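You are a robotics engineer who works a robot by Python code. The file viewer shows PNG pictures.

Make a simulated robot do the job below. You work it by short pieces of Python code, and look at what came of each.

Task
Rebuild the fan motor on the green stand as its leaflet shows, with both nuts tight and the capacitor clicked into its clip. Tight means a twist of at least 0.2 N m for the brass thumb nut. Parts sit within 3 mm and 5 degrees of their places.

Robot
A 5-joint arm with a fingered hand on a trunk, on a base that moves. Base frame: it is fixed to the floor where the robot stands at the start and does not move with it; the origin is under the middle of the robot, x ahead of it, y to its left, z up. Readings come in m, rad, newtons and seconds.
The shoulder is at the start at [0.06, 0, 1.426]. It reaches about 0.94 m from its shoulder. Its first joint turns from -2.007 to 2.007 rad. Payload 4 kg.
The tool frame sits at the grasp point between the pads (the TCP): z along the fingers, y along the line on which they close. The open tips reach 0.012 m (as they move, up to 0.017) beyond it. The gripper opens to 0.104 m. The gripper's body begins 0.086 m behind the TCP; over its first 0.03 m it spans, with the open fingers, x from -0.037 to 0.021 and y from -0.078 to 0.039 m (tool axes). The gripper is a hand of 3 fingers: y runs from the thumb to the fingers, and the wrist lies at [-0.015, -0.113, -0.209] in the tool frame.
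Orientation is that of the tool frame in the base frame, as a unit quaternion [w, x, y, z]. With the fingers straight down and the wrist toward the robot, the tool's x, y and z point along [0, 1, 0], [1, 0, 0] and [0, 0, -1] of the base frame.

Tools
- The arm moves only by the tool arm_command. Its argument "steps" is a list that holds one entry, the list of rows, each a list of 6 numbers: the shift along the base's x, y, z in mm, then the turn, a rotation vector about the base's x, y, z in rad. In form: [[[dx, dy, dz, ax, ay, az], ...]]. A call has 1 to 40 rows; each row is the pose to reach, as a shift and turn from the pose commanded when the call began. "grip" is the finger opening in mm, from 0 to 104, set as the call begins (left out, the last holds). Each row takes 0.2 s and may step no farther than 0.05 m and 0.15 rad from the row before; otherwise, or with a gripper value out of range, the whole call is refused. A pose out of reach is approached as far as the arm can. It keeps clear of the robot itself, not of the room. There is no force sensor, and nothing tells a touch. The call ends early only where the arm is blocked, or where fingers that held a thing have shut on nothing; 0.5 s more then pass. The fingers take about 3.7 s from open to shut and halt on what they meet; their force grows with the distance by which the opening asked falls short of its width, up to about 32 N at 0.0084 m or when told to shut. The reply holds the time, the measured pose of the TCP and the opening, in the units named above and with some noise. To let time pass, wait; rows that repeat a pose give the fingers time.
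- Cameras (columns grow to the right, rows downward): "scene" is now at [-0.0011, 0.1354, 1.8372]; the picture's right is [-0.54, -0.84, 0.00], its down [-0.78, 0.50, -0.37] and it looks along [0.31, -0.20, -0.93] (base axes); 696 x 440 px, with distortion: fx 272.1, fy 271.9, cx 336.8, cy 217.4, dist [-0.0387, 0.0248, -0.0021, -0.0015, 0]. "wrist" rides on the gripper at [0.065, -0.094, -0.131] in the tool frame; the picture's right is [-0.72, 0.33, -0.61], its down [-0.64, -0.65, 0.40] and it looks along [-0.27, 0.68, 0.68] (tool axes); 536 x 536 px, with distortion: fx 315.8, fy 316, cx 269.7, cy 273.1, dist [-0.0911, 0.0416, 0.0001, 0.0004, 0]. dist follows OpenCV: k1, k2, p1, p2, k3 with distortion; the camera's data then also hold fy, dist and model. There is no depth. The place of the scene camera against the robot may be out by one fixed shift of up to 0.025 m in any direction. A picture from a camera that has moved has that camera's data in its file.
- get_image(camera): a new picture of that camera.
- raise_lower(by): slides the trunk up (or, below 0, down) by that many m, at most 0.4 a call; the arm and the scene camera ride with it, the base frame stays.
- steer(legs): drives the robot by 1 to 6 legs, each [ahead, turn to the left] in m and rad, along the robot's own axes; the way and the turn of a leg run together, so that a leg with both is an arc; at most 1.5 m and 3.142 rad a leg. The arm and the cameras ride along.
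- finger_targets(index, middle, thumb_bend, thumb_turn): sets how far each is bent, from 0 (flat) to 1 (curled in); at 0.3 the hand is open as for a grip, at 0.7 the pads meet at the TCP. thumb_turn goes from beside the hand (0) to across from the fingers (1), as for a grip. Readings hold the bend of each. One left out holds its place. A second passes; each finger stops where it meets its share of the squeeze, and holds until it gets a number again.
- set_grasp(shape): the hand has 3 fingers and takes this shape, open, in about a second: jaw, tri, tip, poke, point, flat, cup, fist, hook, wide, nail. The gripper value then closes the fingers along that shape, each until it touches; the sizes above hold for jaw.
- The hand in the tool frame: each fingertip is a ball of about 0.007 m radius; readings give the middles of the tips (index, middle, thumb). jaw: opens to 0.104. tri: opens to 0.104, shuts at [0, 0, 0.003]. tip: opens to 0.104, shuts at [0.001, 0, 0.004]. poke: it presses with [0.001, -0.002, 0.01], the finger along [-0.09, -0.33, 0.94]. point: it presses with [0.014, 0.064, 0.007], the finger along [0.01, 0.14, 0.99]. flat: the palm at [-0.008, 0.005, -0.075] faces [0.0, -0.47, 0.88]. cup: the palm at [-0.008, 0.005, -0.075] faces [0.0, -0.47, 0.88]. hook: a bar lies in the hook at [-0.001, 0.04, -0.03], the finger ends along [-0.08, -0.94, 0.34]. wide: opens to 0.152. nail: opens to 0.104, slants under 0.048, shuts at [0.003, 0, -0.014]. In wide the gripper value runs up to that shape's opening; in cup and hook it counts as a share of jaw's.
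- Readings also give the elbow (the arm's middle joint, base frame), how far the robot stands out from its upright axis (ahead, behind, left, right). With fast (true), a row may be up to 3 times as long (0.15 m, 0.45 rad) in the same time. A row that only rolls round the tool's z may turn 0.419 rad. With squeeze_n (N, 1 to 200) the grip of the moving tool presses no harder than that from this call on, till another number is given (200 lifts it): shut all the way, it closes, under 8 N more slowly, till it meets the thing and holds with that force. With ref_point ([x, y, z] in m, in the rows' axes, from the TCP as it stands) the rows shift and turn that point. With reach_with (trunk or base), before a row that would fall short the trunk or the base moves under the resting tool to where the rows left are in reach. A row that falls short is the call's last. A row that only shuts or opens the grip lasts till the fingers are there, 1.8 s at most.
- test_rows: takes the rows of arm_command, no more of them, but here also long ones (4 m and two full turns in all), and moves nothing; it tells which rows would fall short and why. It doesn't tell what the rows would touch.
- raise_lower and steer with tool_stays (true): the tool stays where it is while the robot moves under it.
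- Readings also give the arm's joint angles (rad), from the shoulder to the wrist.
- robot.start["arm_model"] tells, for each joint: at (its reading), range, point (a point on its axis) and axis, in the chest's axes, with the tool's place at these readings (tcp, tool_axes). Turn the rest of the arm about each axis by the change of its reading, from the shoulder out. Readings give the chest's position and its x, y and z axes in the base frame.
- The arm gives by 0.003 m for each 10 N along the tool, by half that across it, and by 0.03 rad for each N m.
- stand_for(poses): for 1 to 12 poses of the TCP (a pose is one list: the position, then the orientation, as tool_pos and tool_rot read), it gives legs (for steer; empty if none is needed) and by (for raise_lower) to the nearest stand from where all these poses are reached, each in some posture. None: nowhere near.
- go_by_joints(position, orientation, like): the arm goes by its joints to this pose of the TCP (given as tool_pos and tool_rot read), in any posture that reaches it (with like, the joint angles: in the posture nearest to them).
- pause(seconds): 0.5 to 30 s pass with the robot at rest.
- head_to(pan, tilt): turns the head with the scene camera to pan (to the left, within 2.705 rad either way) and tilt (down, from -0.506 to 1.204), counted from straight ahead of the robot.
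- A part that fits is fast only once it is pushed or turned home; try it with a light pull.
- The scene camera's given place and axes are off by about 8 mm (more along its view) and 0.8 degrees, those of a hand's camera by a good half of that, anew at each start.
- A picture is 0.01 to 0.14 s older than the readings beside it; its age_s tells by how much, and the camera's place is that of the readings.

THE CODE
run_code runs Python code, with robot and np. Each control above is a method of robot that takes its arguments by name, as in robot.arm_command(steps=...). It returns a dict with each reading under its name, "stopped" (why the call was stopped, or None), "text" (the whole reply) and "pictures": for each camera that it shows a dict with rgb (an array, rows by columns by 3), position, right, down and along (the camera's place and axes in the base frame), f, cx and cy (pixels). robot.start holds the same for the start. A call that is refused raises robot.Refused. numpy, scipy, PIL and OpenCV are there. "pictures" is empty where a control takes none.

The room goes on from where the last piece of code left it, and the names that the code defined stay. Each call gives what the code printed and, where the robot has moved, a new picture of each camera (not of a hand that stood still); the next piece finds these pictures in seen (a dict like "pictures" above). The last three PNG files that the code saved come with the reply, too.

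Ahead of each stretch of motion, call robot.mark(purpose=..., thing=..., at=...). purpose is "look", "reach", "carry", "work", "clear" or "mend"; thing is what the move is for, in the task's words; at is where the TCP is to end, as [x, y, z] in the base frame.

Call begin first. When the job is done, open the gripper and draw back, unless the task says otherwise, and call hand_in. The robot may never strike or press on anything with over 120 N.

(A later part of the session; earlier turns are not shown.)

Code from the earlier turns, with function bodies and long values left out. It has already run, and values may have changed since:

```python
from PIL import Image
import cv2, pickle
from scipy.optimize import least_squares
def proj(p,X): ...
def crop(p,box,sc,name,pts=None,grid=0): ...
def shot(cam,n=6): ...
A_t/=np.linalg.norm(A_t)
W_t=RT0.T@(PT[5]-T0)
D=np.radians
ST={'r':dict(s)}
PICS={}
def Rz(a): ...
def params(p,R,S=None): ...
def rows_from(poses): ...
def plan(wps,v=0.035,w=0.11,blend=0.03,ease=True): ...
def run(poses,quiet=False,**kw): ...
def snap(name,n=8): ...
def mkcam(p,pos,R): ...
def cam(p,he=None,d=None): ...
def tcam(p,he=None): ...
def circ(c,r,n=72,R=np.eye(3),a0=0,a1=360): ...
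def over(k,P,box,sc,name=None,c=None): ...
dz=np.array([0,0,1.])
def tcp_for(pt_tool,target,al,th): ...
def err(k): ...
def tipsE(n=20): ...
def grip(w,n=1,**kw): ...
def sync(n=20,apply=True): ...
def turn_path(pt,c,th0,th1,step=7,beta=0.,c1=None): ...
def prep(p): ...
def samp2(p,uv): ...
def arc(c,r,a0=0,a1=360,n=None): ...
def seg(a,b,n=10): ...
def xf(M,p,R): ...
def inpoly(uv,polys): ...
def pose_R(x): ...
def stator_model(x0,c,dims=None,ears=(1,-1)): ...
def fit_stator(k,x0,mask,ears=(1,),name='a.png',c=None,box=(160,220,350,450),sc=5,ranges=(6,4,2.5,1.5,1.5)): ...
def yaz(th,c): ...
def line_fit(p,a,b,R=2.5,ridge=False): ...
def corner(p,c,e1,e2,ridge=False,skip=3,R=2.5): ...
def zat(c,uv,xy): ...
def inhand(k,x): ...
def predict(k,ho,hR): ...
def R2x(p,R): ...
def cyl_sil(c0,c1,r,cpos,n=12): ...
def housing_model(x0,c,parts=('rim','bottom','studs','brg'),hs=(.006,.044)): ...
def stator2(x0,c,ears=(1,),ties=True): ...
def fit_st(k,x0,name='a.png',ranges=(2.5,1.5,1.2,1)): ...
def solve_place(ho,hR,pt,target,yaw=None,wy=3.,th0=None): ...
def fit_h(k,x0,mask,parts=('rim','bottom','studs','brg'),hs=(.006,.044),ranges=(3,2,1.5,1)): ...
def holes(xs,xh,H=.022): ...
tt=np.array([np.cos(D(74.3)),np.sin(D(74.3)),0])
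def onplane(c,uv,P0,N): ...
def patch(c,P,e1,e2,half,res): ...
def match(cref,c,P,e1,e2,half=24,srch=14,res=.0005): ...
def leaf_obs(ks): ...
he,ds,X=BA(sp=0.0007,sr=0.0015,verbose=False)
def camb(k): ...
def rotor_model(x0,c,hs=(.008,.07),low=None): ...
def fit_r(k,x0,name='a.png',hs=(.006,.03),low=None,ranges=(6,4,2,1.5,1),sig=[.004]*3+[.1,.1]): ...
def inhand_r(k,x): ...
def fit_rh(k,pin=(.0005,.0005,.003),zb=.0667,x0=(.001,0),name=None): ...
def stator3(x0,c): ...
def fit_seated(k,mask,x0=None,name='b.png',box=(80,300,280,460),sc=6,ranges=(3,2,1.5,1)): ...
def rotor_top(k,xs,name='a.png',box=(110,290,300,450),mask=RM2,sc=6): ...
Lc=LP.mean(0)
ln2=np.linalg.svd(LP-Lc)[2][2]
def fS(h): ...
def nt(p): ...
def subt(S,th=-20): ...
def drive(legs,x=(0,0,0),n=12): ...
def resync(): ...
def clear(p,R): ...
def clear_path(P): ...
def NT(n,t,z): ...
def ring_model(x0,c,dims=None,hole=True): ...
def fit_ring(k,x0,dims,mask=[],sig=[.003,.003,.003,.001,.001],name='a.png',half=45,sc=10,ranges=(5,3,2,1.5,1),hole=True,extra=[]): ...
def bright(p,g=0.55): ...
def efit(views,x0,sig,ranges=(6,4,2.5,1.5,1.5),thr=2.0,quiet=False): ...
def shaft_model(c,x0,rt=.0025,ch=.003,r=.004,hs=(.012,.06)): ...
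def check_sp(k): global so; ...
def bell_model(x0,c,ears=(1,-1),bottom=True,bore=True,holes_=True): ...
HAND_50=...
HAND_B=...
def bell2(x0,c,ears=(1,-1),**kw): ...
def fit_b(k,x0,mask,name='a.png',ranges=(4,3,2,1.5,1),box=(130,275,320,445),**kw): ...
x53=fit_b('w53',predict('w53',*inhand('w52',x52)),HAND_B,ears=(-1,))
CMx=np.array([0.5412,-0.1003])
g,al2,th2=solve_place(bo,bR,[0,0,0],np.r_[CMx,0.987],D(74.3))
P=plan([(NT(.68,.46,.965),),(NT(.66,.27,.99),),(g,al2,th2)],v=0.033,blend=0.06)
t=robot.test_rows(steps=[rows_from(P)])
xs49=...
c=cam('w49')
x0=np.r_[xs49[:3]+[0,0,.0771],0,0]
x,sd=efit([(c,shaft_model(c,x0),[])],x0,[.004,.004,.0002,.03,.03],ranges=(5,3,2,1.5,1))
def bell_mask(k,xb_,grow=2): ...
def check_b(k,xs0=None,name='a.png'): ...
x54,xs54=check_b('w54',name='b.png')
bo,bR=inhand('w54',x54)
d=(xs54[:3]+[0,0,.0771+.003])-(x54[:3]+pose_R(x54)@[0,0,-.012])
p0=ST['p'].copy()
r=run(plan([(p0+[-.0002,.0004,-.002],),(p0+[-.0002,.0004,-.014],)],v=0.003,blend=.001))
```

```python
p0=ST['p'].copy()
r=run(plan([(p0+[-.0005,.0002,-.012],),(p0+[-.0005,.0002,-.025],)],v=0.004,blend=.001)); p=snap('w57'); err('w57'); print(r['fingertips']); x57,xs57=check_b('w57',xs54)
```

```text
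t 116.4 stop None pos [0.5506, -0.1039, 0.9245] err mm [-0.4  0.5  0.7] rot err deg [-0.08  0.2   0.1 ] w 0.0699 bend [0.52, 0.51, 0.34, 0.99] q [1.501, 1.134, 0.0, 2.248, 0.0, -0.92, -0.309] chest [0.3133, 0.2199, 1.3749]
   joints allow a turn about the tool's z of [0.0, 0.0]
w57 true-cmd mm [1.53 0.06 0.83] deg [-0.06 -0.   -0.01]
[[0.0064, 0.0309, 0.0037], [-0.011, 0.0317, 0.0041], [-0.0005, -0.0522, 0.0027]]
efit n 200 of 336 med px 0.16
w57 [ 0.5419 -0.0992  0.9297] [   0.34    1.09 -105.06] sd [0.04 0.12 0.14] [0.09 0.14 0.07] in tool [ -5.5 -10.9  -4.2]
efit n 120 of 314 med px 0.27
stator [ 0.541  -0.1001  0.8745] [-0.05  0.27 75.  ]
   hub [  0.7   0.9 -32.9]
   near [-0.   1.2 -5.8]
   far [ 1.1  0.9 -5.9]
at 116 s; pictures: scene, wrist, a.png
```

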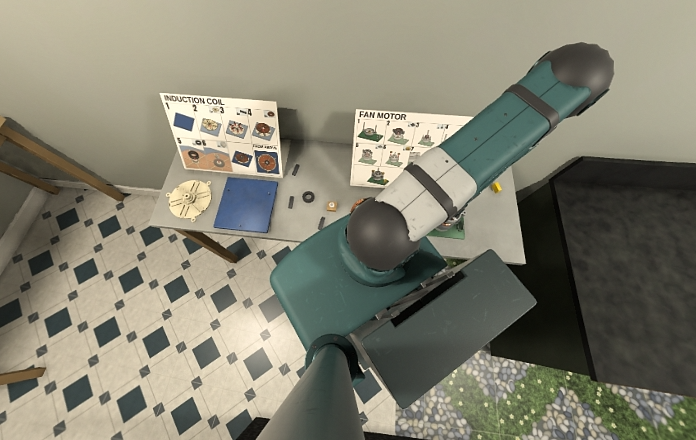

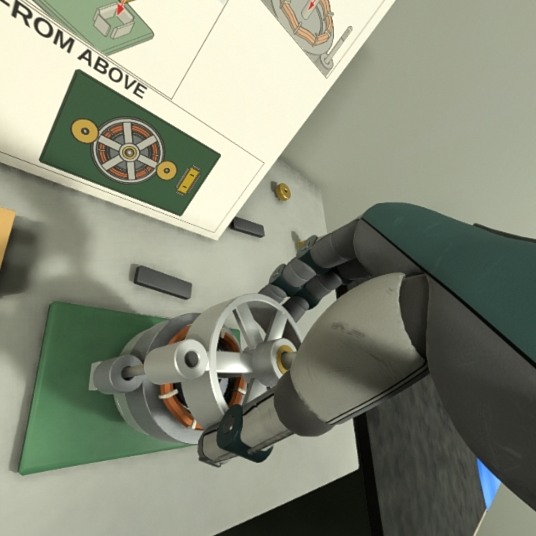

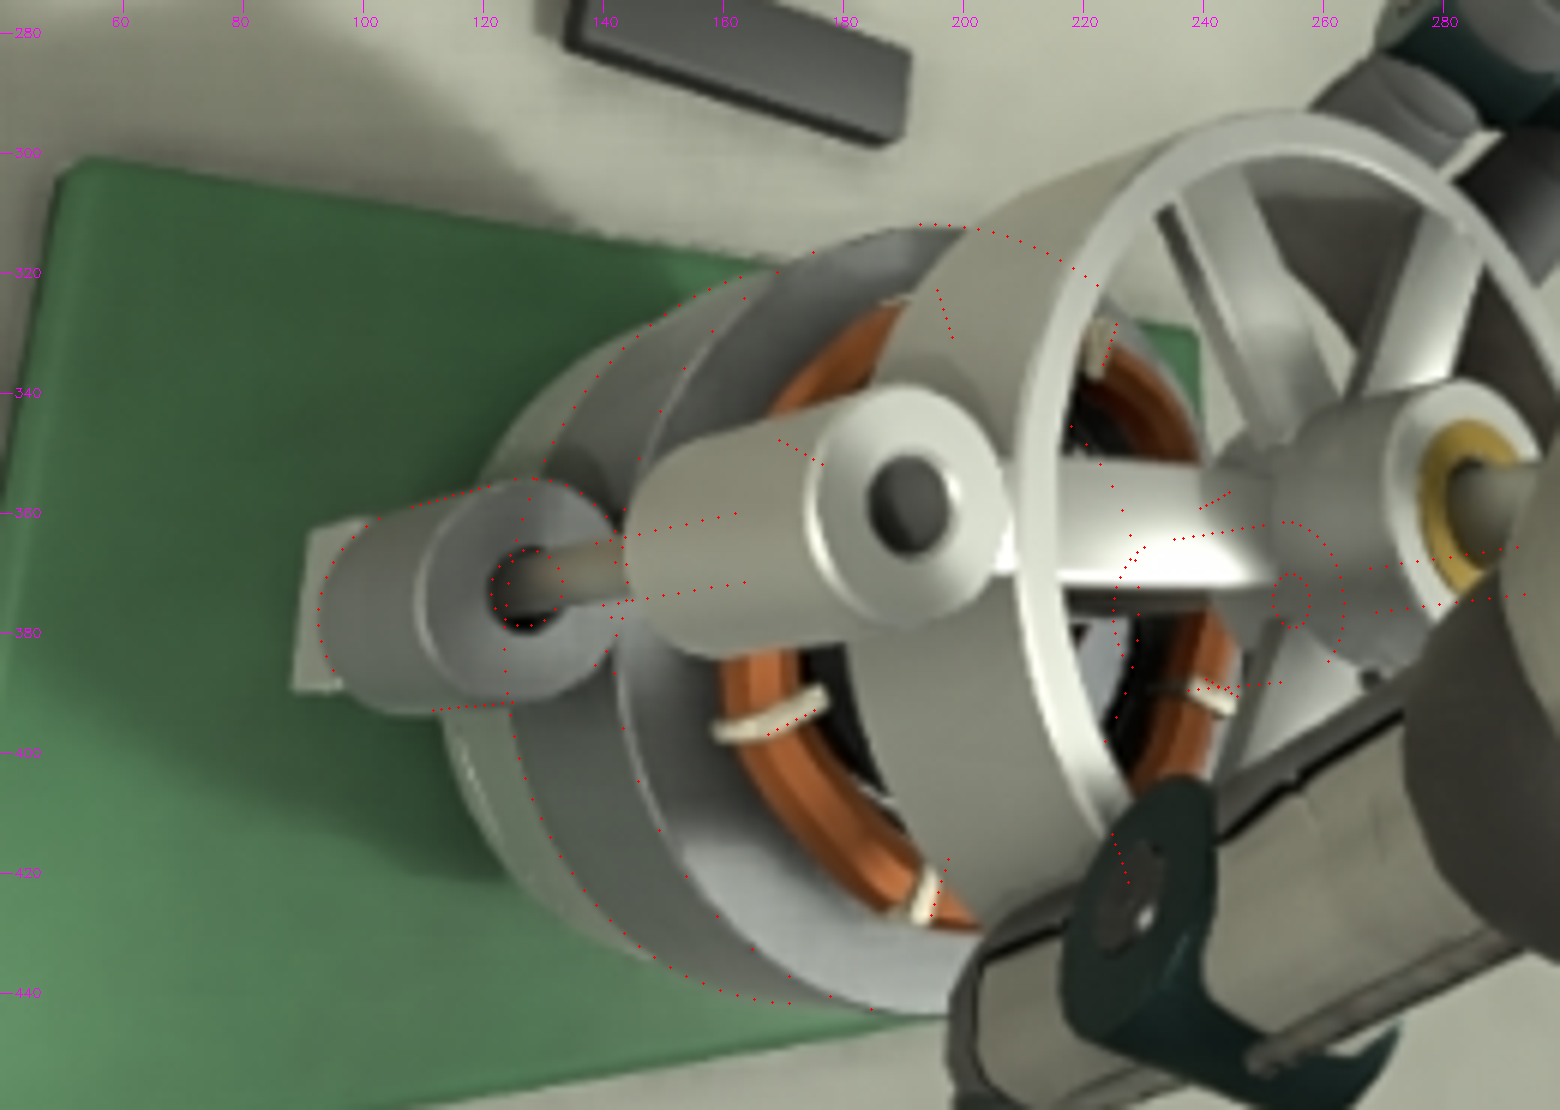

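```python
p0=ST['p'].copy()
r=run(plan([(p0+[-.0005,-.0006,-.006],),(p0+[-.0005,-.0006,-.024],)],v=0.006,blend=.001)); p=snap('w58'); err('w58'); print(r['fingertips']); bo,bR=inhand('w57',x57); x58,xs58=check_b('w58',xs57,name='b.png')
if r['tool_pos'][2]-ST['p'][2]<0.0018 and np.linalg.norm(inhand('w58',x58)[0]-bo)<0.0015:
    r=run(plan([(ST['p']+[0,0,-.0105],)],v=0.004)); p=snap('w59'); err('w59'); print(r['fingertips']); x59,xs59=check_b('w59',xs57)
```

```text
t 117.9 stop None pos [0.5529, -0.1054, 0.9] err mm [ 2.4 -0.4  0.2] rot err deg [-0.25  0.01  0.22] w 0.0698 bend [0.52, 0.51, 0.35, 0.99] q [1.501, 1.213, 0.0, 2.19, 0.0, -0.941, -0.309] chest [0.3156, 0.2206, 1.375]
   joints allow a turn about the tool's z of [0.0, 0.0]
w58 true-cmd mm [1.59 1.55 0.41] deg [0.04 0.09 0.2 ]
[[0.0064, 0.0309, 0.0037], [-0.011, 0.0317, 0.0041], [-0.0005, -0.0522, 0.0027]]
efit n 117 of 336 med px 0.28
w58 [ 0.5423 -0.0986  0.9059] [  -2.44    2.26 -104.15] sd [0.05 0.17 0.21] [0.14 0.2  0.09] in tool [ -5.2 -10.1  -4.9]
efit n 77 of 314 med px 0.1
stator [ 0.5409 -0.0979  0.8746] [-0.06  0.26 74.71]
   hub [  1.   -1.2 -56.8]
   near [ -0.7  -1.3 -32.1]
   far [  1.9  -1.9 -27.3]
t 119.0 stop None pos [0.5515, -0.1041, 0.8908] err mm [1.  0.9 1.5] rot err deg [-0.4   0.08  0.23] w 0.072 bend [0.52, 0.51, 0.32, 0.98] q [1.501, 1.241, 0.0, 2.171, 0.0, -0.949, -0.311] chest [0.3157, 0.2207, 1.375]
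   joints allow a turn about the tool's z of [0.0, 0.0]
w59 true-cmd mm [1.29 2.38 1.62] deg [-0.14  0.07  0.27]
[[0.0064, 0.0309, 0.0037], [-0.011, 0.0317, 0.0041], [-0.0013, -0.0543, 0.0031]]
efit n 126 of 336 med px 0.33
w59 [ 0.5413 -0.0952  0.8992] [  -0.39    0.53 -105.48] sd [0.05 0.14 0.19] [0.15 0.22 0.09] in tool [ -4.6 -12.5  -7.7]
efit n 68 of 314 med px 0.11
stator [ 0.5408 -0.0976  0.8744] [-0.05  0.27 74.68]
   hub [  0.3   2.4 -63.3]
   near [  0.    2.3 -36.7]
   far [  0.5   2.2 -35.9]
at 119 s; pictures: scene, wrist, b.png, a.png
```

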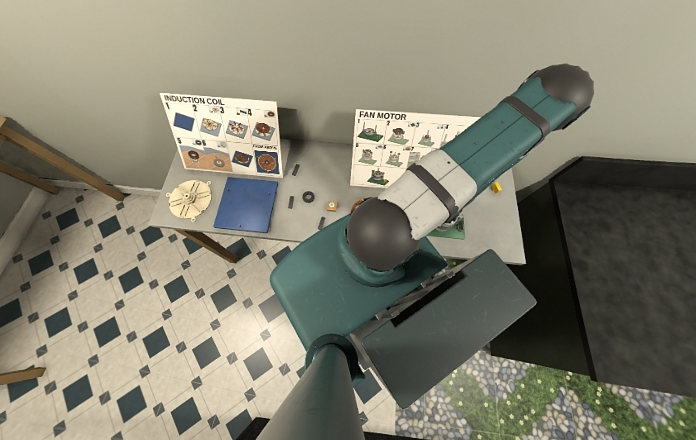

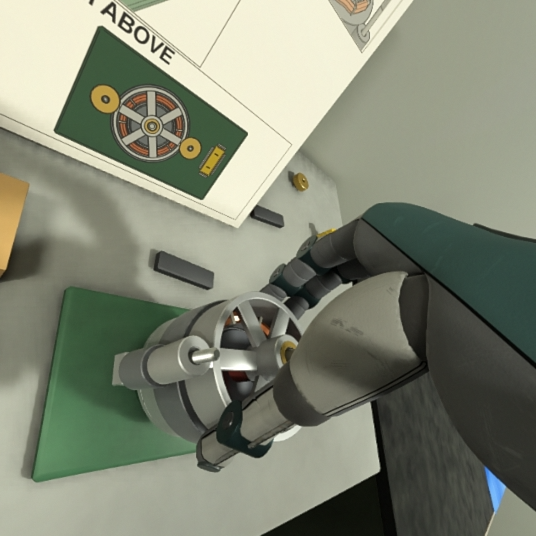

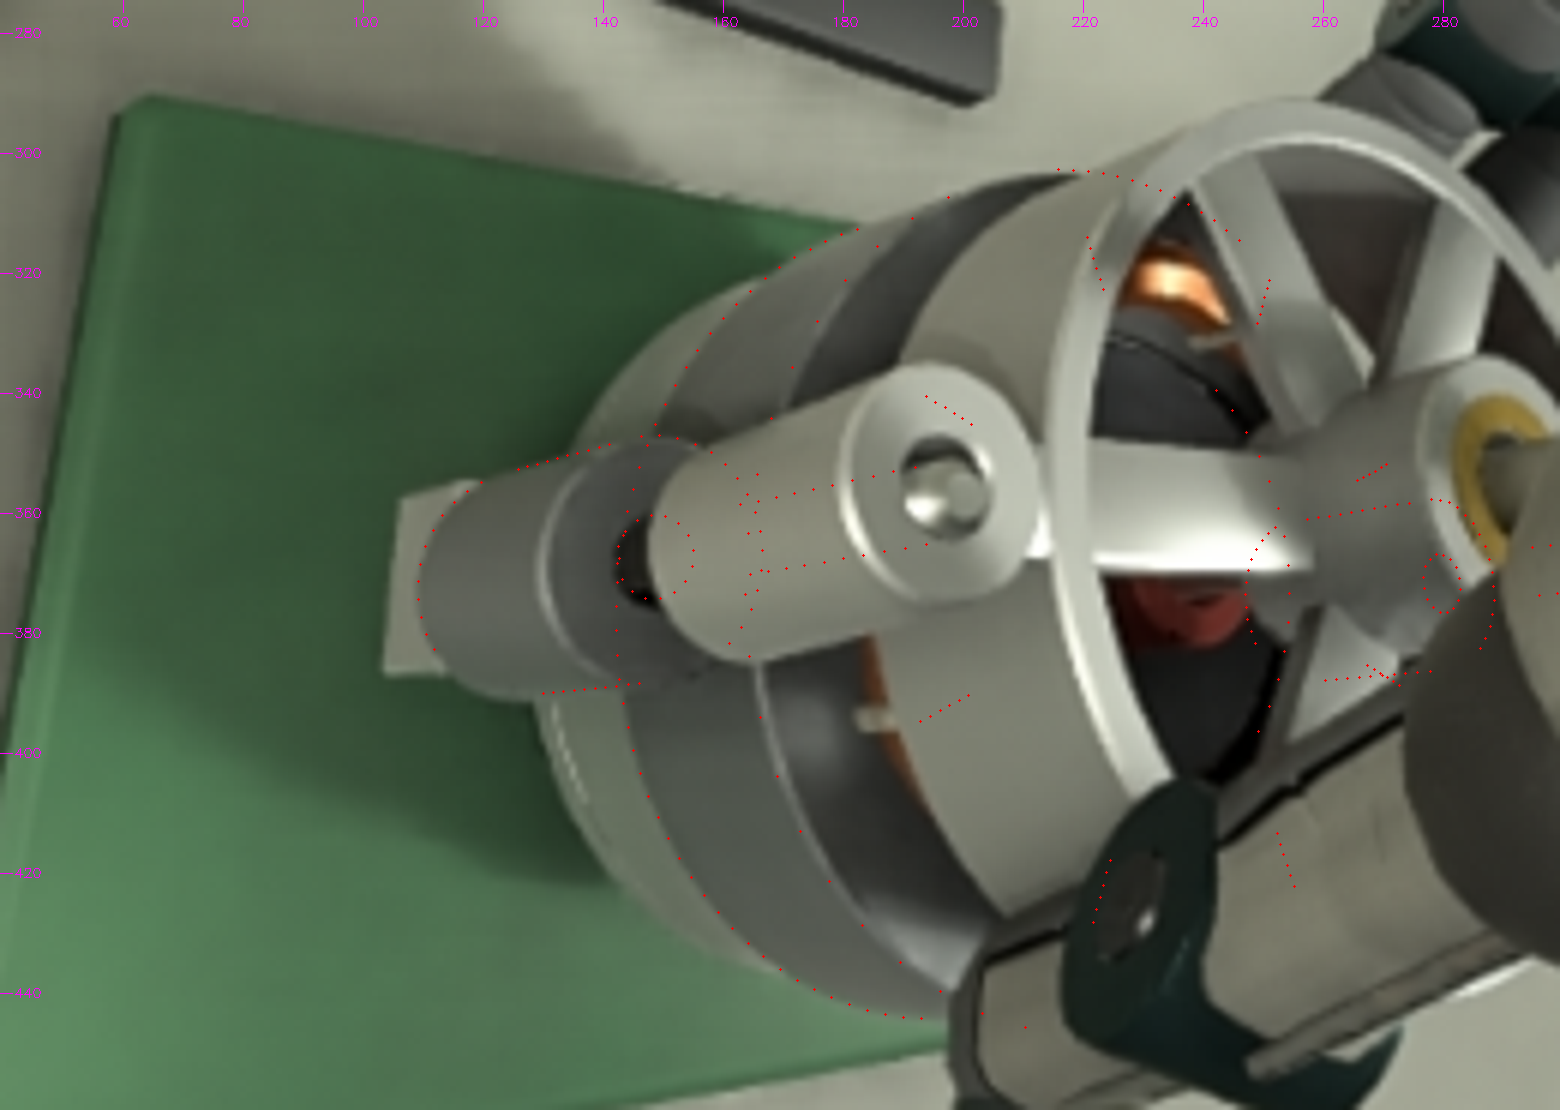

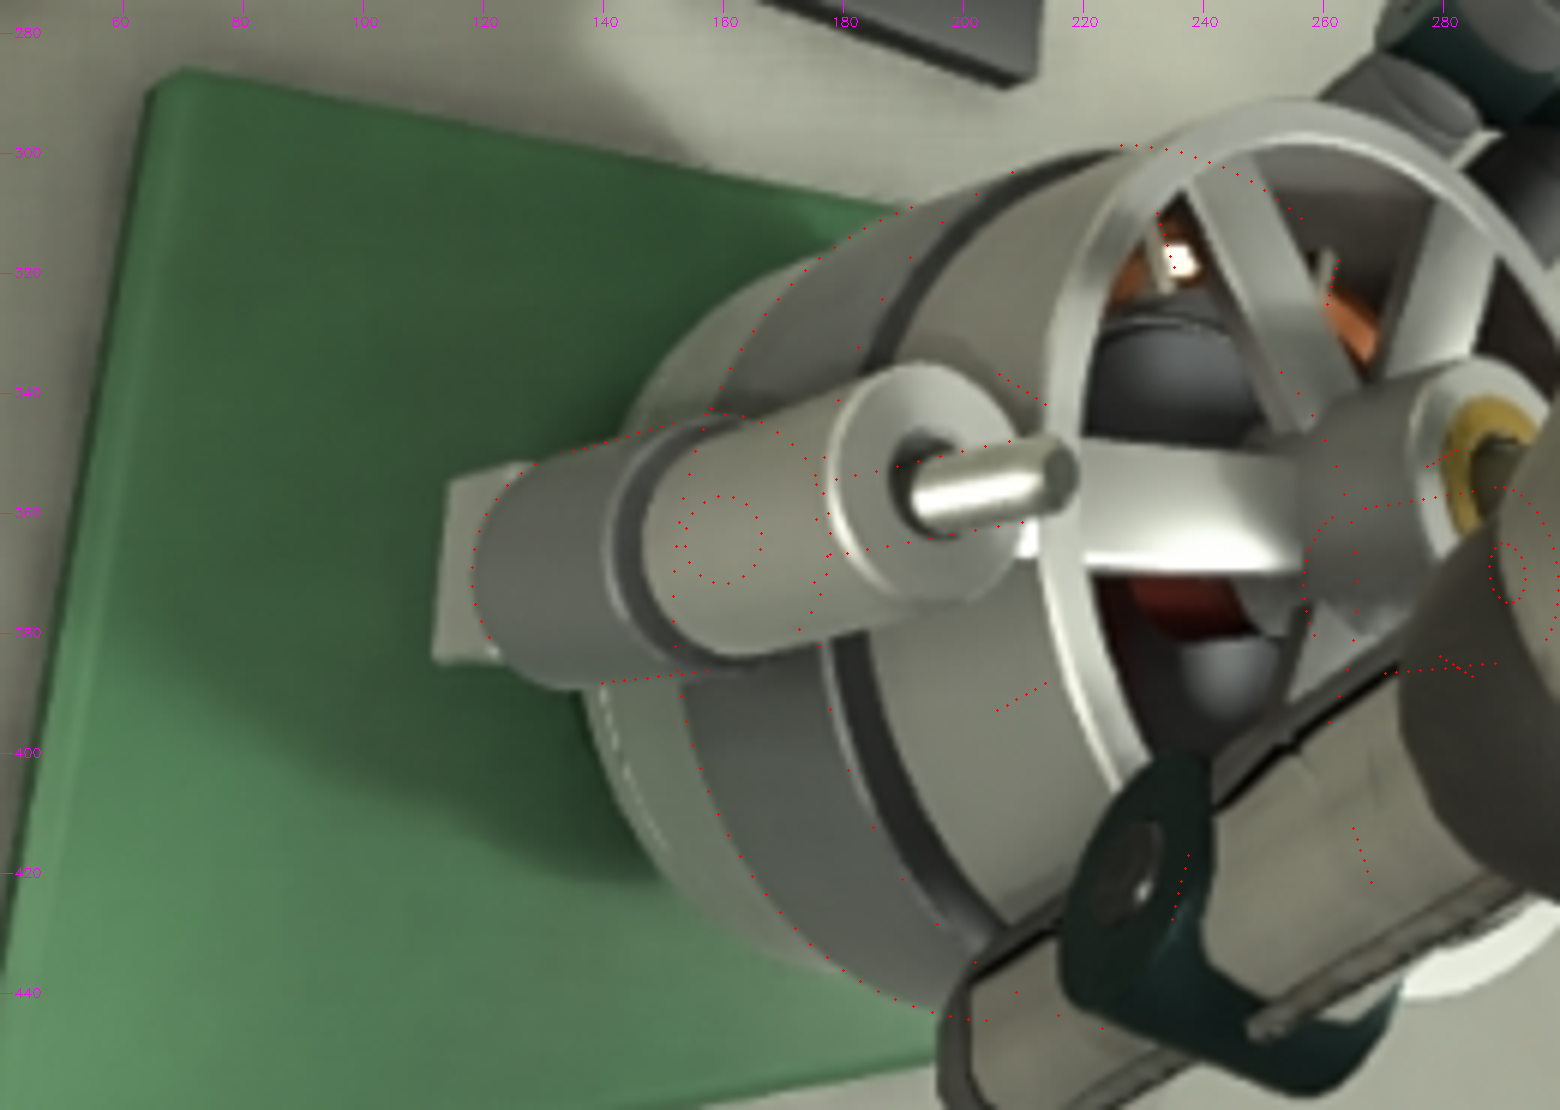

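```python
p0=ST['p'].copy(); yv=ST['R'][:,1]*[1,1,0]
robot.mark(purpose='clear',thing='end bell',at=(p0-yv*.008+[0,0,.095]).tolist())
r=run([(p0-yv*.001*i,ST['R']) for i in(0,0,1,2,3)],grip=100,squeeze_n=20); print(r['fingertips'])
r=run(plan([(p0-yv*.008+[0,0,.01],),(p0-yv*.008+[0,0,.095],)],v=0.022,blend=.008)); p=snap('w60'); err('w60'); print(r['fingertips'])
x60=fit_b('w60',np.r_[0.541,-0.0995,0.8962,0,0,D(-105.6)],HAND_50,box=(40,300,260,460),name='a.png',holes_=False,bore=False)
xs60=fit_seated('w60',bell_mask('w60',x60)+HAND_50,x0=np.r_[x60[:2],0.8745,0,0,D(74.6)],name=None); print((x60[:3]-xs60[:3])*1000)
```

```text
t 120.9 stop None pos [0.5491, -0.103, 0.8895] err mm [ 0.5 -0.2  0.2] rot err deg [-0.2   0.14 -0.04] w 0.0935 bend [0.33, 0.32, 0.35, 0.98] q [1.506, 1.246, 0.0, 2.171, 0.0, -0.951, -0.312] chest [0.3157, 0.221, 1.375]
   joints allow a turn about the tool's z of [0.0, 0.0]
[[0.0051, 0.0572, 0.0034], [-0.0104, 0.0569, 0.0035], [-0.0003, -0.0577, 0.0028]]
t 122.9 stop None pos [0.5458, -0.0993, 0.9832] err mm [ 0.5 -0.3 -1.1] rot err deg [-0.2   0.18  0.13] w 0.0935 bend [0.33, 0.32, 0.35, 0.98] q [1.51, 0.935, 0.0, 2.389, 0.0, -0.859, -0.314] chest [0.3157, 0.221, 1.375]
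   joints allow a turn about the tool's z of [0.0, 0.0]
w60 true-cmd mm [ 0.48 -1.06 -0.26] deg [-0.02  0.14  0.08]
[[0.0051, 0.0572, 0.0034], [-0.0104, 0.0569, 0.0035], [-0.0003, -0.0577, 0.0028]]
efit n 317 of 358 med px 0.19
w60 [ 0.5404 -0.1009  0.8964] [   0.25    0.21 -105.17] sd [0.03 0.09 0.17] [0.13 0.15 0.06] in tool [12.2 -3.3 86.9]
efit n 86 of 314 med px 0.22
stator [ 0.5406 -0.1001  0.8758] [ 0.02  0.04 74.8 ]
[-0.184  -0.71   20.5357]
at 127 s; pictures: scene, wrist, a.png
```

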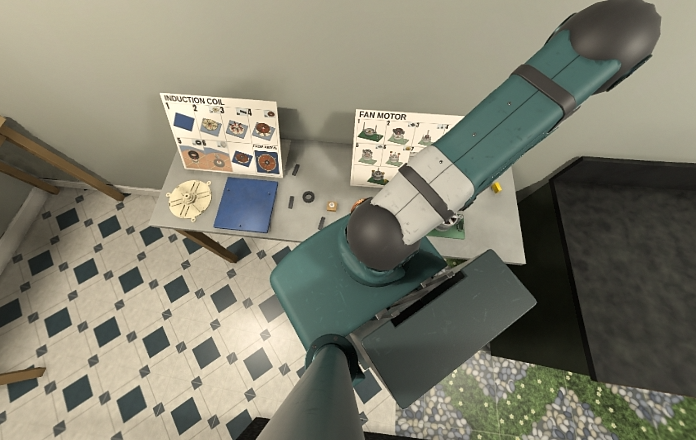

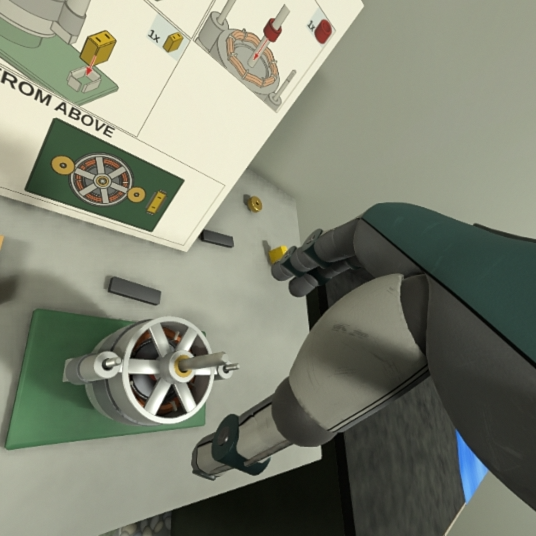

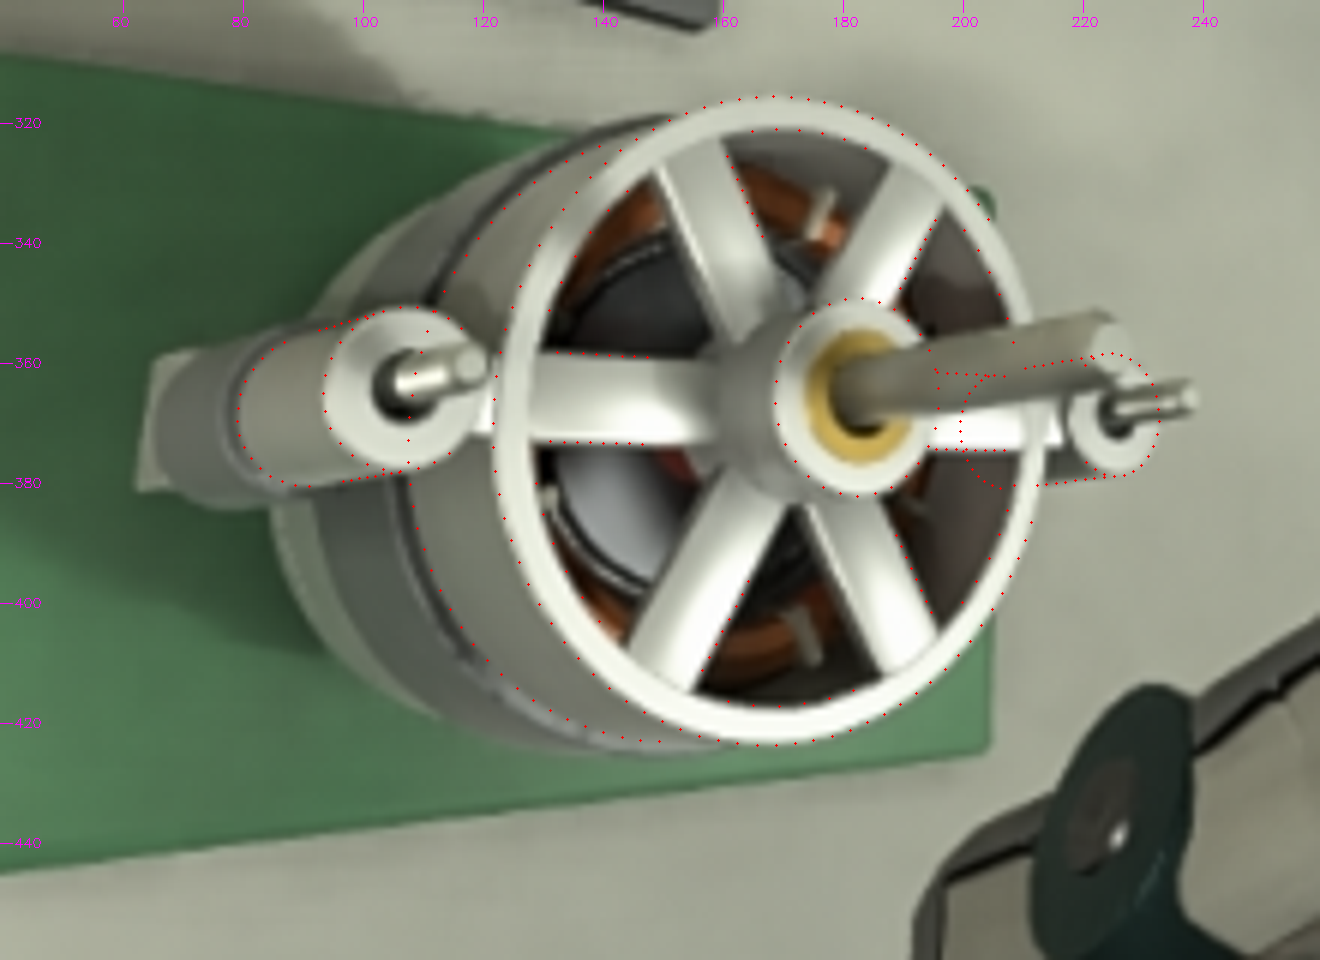

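```python
x0=np.r_[0.5198,0.0453,0.8144,0,0,.013,.0028,.008]; ks=['w13','w14']
V=[(camb(k),ring_model(x0,camb(k)),[]) for k in ks]; xn1,sd=efit(V,x0,[.003,.003,.0005,.001,.001,.002,.001,.004],ranges=(8,5,3,2,1.5)); print(xn1)
x0=np.r_[X['nutF'],0,0,.013,.0028,.008]; ks2=['w1','w2','w3','w5','w8']
V2=[(camb(k),ring_model(x0,camb(k),hole=False),[]) for k in ks2[:4]]; xn2,sd=efit(V2,x0,[.001,.001,.001,.001,.001,.002,.001,.004],ranges=(4,3,2,1.5)); print(xn2)
ims=[over('w14',[V[1][1](xn1,V[1][0])[:,:3]],(0,50,100,150),6,c=V[1][0])]
for k in('w3','w8','w59'):
    u,v=proj(cam(k),xn2[:3])[0]; ims.append(crop(PICS[k],(int(u)-25,int(v)-25,int(u)+25,int(v)+25),12,None))
Image.fromarray(np.vstack([np.hstack(ims[:2]),np.hstack(ims[2:])])).save('a.png')
# leaflet, rectified
def leafimg(k,t0,t1,u0,u1,res=.00015):
    P0=onplane(cam(k),proj(cam(k),X['Lbr'])[0],Lc,ln2); e1=np.cross(ln2,dz); e1/=np.linalg.norm(e1); e1*=np.sign(e1@tt); e2=np.cross(ln2,e1); e2*=np.sign(e2[2])
    T,U_=np.meshgrid(np.arange(t1,t0,-res),np.arange(u1,u0,-res)); uv=proj(cam(k),P0+T.ravel()[:,None]*e1+U_.ravel()[:,None]*e2).reshape(T.shape+(2,)).astype(np.float32)
    return np.clip(cv2.remap(PICS[k]['rgb'].astype(np.float32),uv[...,0],uv[...,1],cv2.INTER_CUBIC),0,255).astype(np.uint8)
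Image.fromarray(leafimg('w17',.19,.39,0,.18)).save('b.png')
```

```text
efit n 143 of 168 med px 0.32
[ 0.5194  0.0455  0.8139  0.     -0.0001  0.0124  0.0028  0.0084]
efit n 256 of 256 med px 0.12
[ 0.745  -0.3519  0.8139 -0.0001 -0.0001  0.0126  0.0028  0.0083]
at 127 s; pictures: a.png, b.png
```

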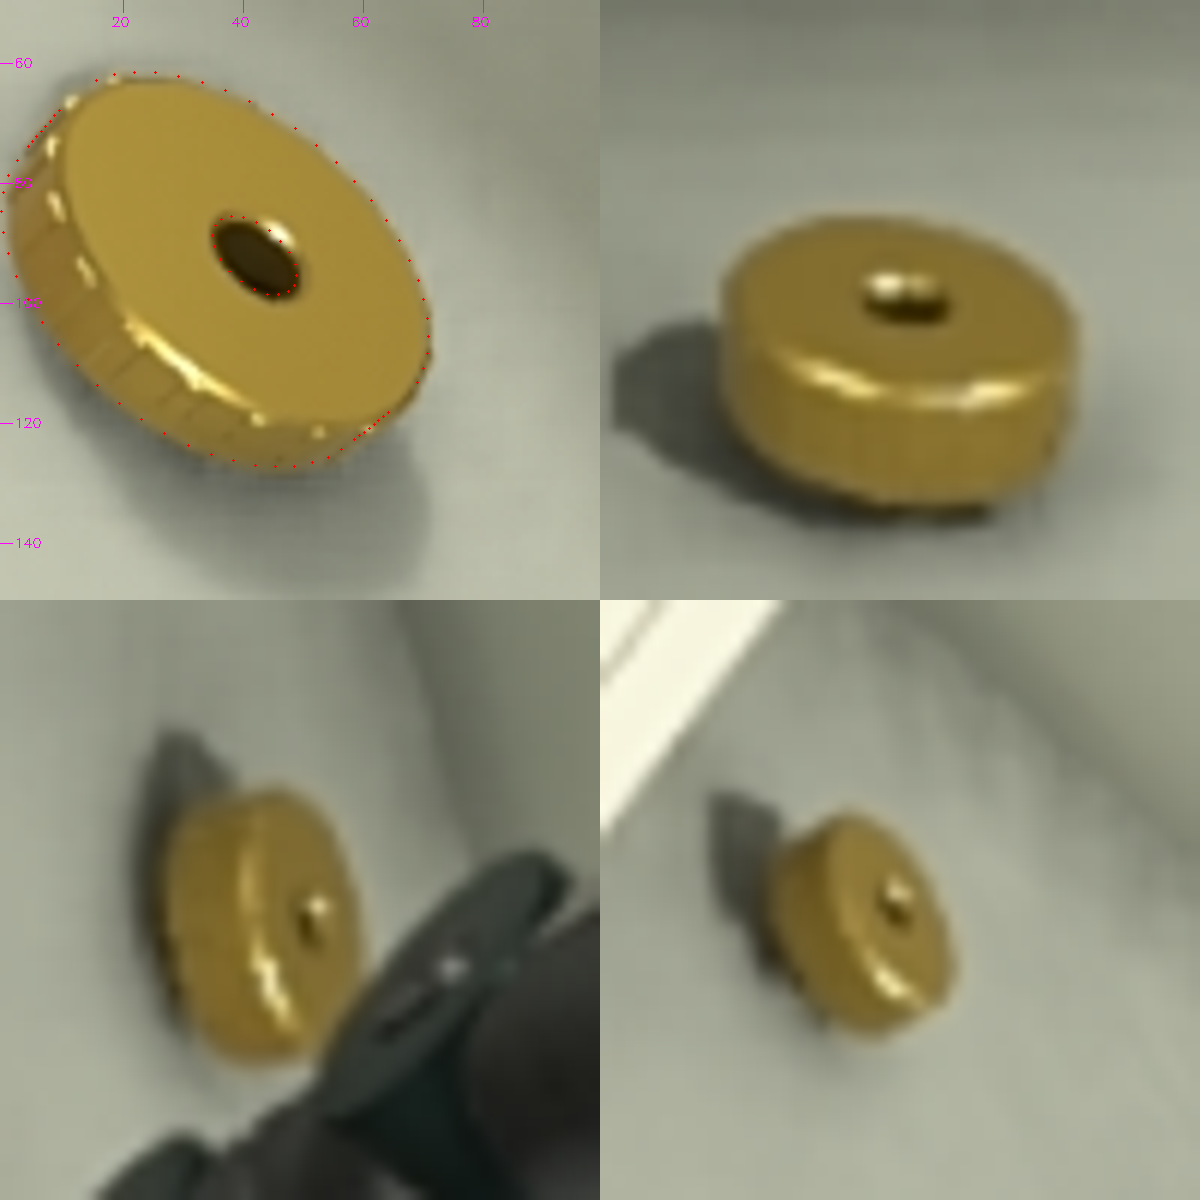

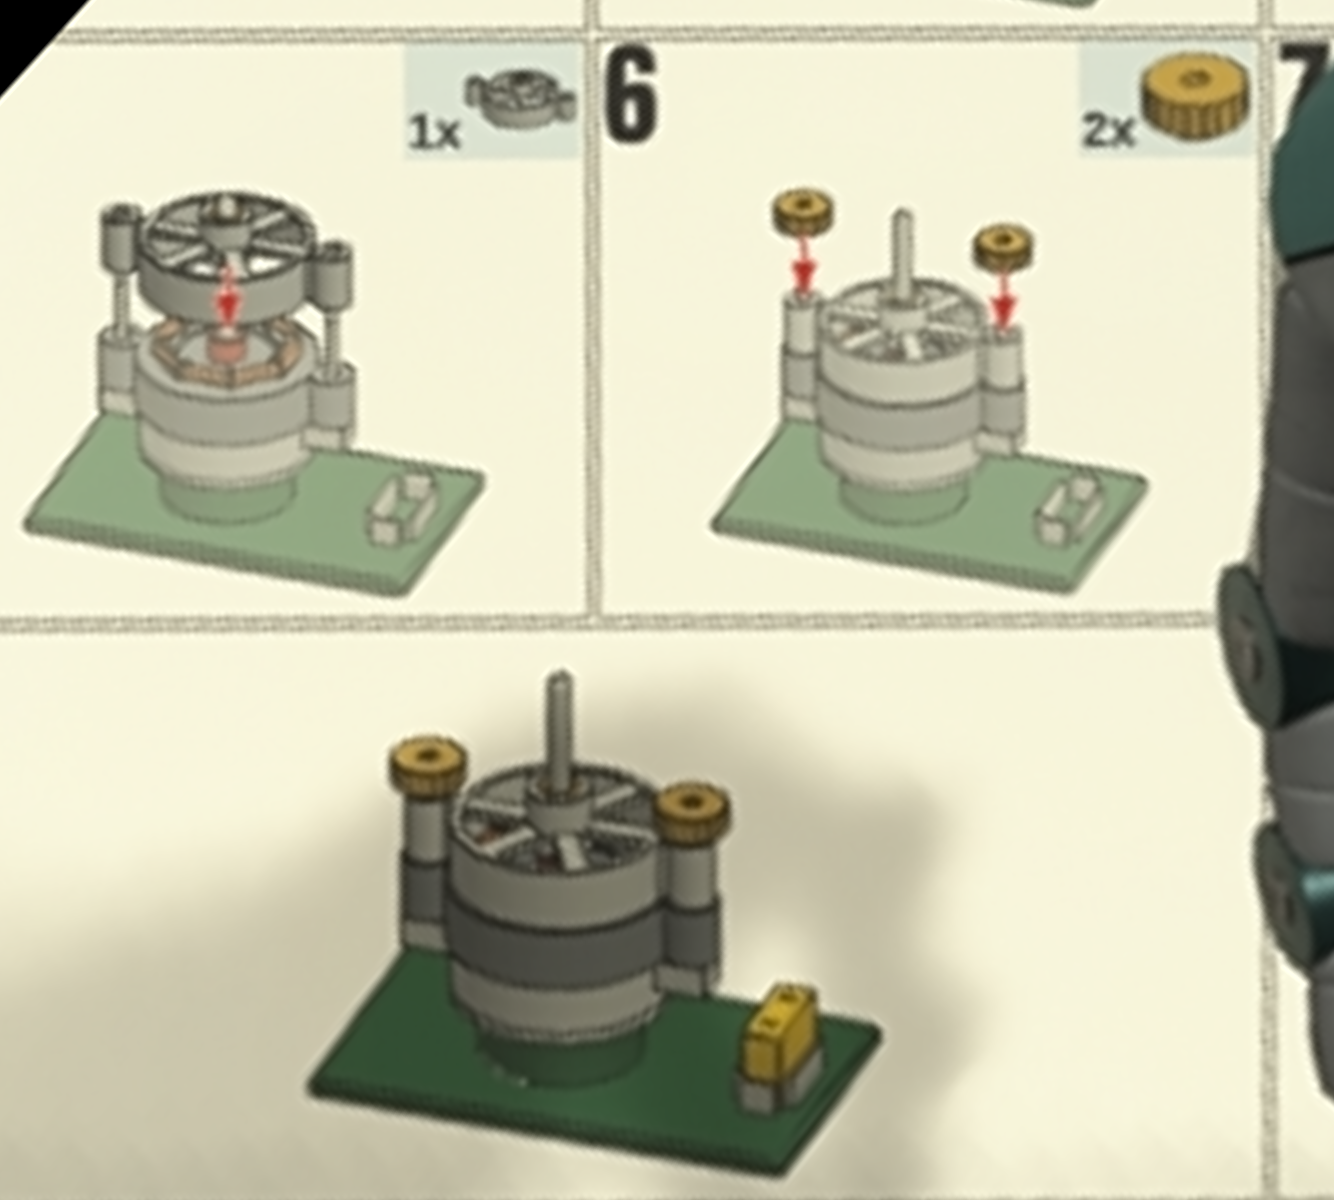

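```python
xb0=np.array(ST['r']['robot x, y, heading']); goal=np.array([0.035,0.0,D(0)])
o=least_squares(lambda v:np.r_[drive([[v[0],v[2]],[v[1],goal[2]-xb0[2]-v[2]]],xb0)[-1,:2]-goal[:2],v[0]*1.6-v[1]],[-.15,-.25,.6]); legs=[[float(o.x[0]),float(o.x[2])],[float(o.x[1]),float(goal[2]-xb0[2]-o.x[2])]]; print(legs)
rel=Rz(-xb0[2])@(ST['p']-np.r_[xb0[:2],0]); LEG=np.array([[.3946,-.2814,0],[.383,-.325,0],[.437,-.293,0]])
for x in drive(legs,xb0)[::2]:
    M=Rz(x[2]); T=np.r_[x[:2],0]; L=np.abs((LEG-T)@M)[:,:2]-[.286,.326]
    print(x.round(3),'tcp',nt(T+M@rel),'rear n',min(nt(T+M@[-.286,.326*e,0])[0] for e in(1,-1)),'leg',np.linalg.norm(np.maximum(L,0),axis=1).min().round(3))
# clip
Image.fromarray(np.hstack([crop(PICS['w10'],(110,400,200,480),9,None,grid=10),crop(PICS['w27'],(165,400,245,480),9,None,grid=10)])).save('a.png')
crop(PICS['w6'],(0,120,140,260),7,'b.png',grid=10);
```

```text
[[-0.14478538900338384, 0.7769137572420893], [-0.2316566224054126, -1.1779137572420892]]
[0.316 0.222 0.401] tcp [0.552 0.052] rear n -0.183 leg 0.168
[0.295 0.211 0.53 ] tcp [0.563 0.078] rear n -0.207 leg 0.149
[0.275 0.197 0.66 ] tcp [0.571 0.105] rear n -0.221 leg 0.126
[0.257 0.181 0.789] tcp [0.576 0.132] rear n -0.226 leg 0.098
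[0.241 0.163 0.919] tcp [0.577 0.16 ] rear n -0.221 leg 0.066
[0.227 0.143 1.048] tcp [0.574 0.188] rear n -0.206 leg 0.031
[0.217 0.121 1.178] tcp [0.568 0.215] rear n -0.182 leg 0.018
[0.199 0.087 0.982] tcp [0.56 0.1 ] rear n -0.231 leg 0.042
[0.174 0.058 0.785] tcp [ 0.529 -0.011] rear n -0.272 leg 0.07
[0.144 0.033 0.589] tcp [ 0.478 -0.114] rear n -0.304 leg 0.075
[0.11  0.015 0.393] tcp [ 0.407 -0.205] rear n -0.324 leg 0.057
[0.073 0.004 0.196] tcp [ 0.32 -0.28] rear n -0.333 leg 0.016
[0.035 0.    0.   ] tcp [ 0.22  -0.338] rear n -0.33 leg 0.062
at 127 s; pictures: a.png, b.png
```

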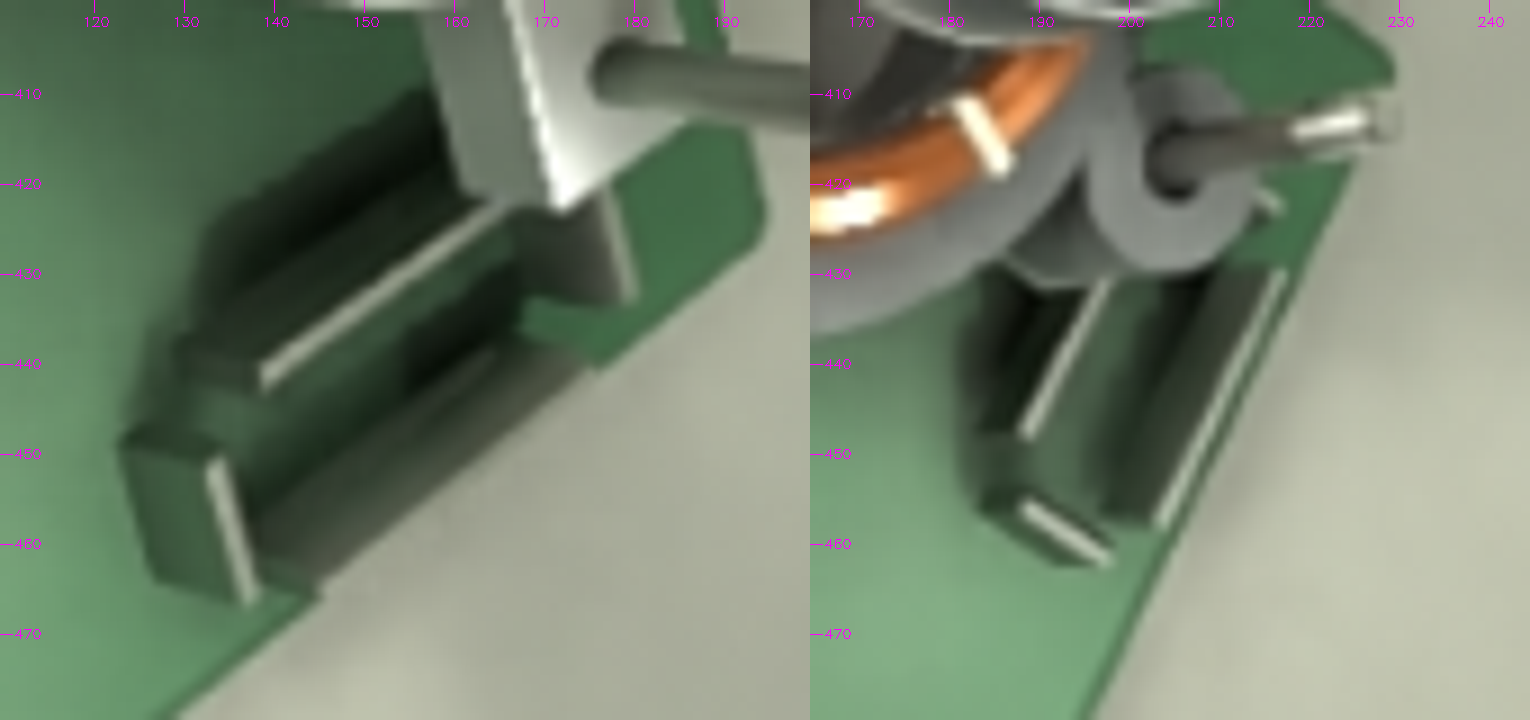

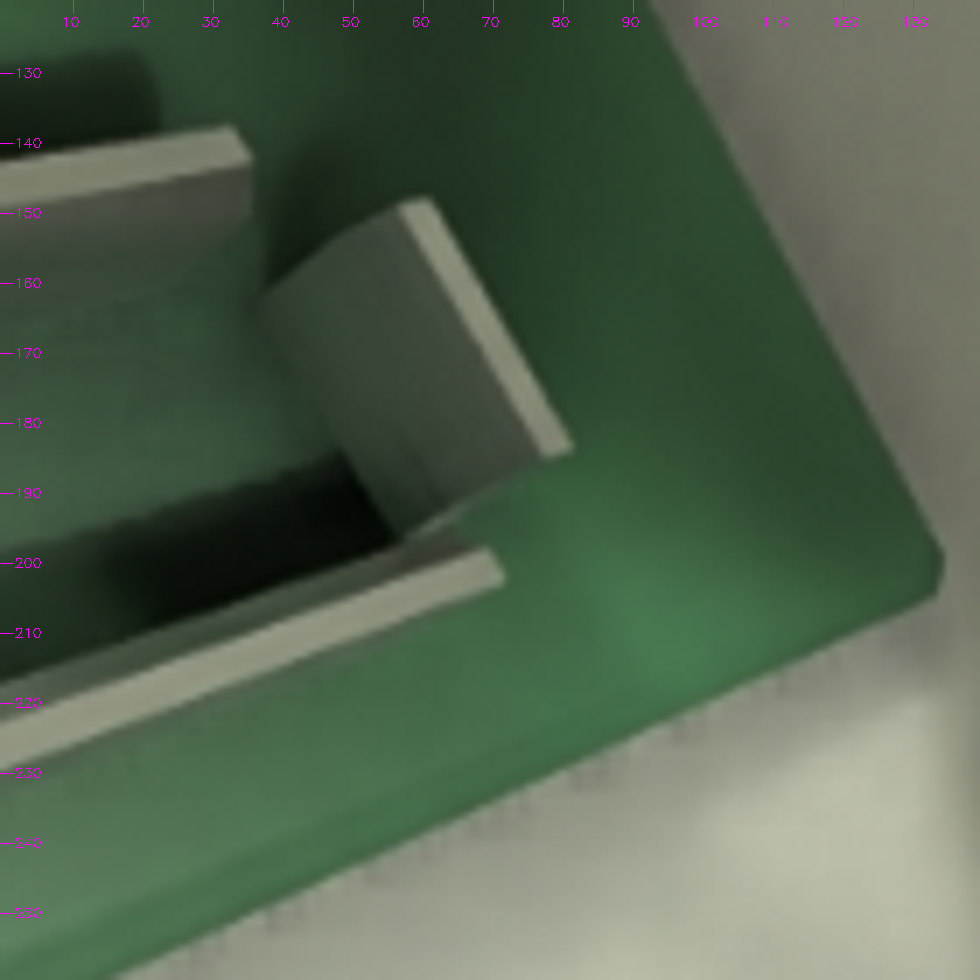

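```python
s=shot('scene',6); Image.fromarray(np.clip(s['rgb'],0,255).astype(np.uint8)).resize((1392,880),Image.BICUBIC).save('a.png')
w=snap('w61',6); Image.fromarray(np.clip(w['rgb'],0,255).astype(np.uint8)).resize((1072,1072),Image.BICUBIC).save('b.png')
print(ST['p'],ST['S'],np.degrees(params(ST['p'],ST['R'])))
print({k:v for k,v in ST['r'].items() if k!='text'})
print(robot.start['arm_model'])
print(W_t,A_t)
```

```text
[ 0.5453 -0.099   0.9843] [0.3685 0.2435 1.3749] [ 38.6857 -17.5907  -0.002 ]
{'stopped': None, 't': 122.9, 'tool_pos': [0.5458, -0.0993, 0.9832], 'tool_rot': [0.037, 0.933, 0.347, -0.09], 'width': 0.0935, 'shape': 'jaw', 'bend': [0.33, 0.32, 0.35, 0.98], 'fingertips': [[0.0051, 0.0572, 0.0034], [-0.0104, 0.0569, 0.0035], [-0.0003, -0.0577, 0.0028]], 'joint angles': [1.51, 0.935, 0.0, 2.389, 0.0, -0.859, -0.314], 'elbow': [0.502, -0.0199, 1.5459], "joints allow a turn about the tool's z of": [0.0, 0.0], 'trunk travel left (down, up)': [-0.888, 0.102], 'robot x, y, heading': [0.3161, 0.2216, 0.401], 'stands out': [0.286, 0.286, 0.326, 0.46], 'chest position': [0.3157, 0.221, 1.375], 'chest axes': [[0.9206, 0.3905, 0.0], [-0.3905, 0.9206, 0.0001], [0.0, -0.0001, 1.0]], 'head pan, tilt': [-0.567, 1.19]}
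{'at': [0.57247, 1.70728, 0.0, 2.30244, 0.0, -2.0101, 0.04416], 'range': [[-1.95477, 1.95477], [-0.31416, 2.70526], [0.0, 0.0], [0.03491, 2.56563], [0.0, 0.0], [-2.00713, 2.00713], [-3.00197, 3.00197]], 'point': [[0.06, 0.0, -0.0999], [0.06, 0.0, 0.0001], [0.1448, -0.0546, -0.0138], [0.3383, -0.1794, -0.0831], [0.2858, -0.1455, -0.185], [0.1311, -0.0459, -0.3408], [0.1847, -0.0803, -0.37]], 'axis': [[0.0, 0.0, -1.0], [0.5416, 0.8406, 0.0], [0.0, 0.0, 0.0], [0.5416, 0.8406, 0.0], [0.0, 0.0, 0.0], [0.5416, 0.8406, 0.0], [0.7645, -0.4926, -0.4158]], 'slides': [False, False, False, False, False, False, False], 'tcp': [0.308, -0.14, -0.4702], 'tool_axes': [[0.5565, 0.8298, 0.0402], [0.7199, -0.5058, 0.4753], [0.4148, -0.2356, -0.8789]]}
[-0.0152 -0.1134 -0.2093] [-0.      0.6019  0.7986]
at 134 s; pictures: a.png, b.png
```

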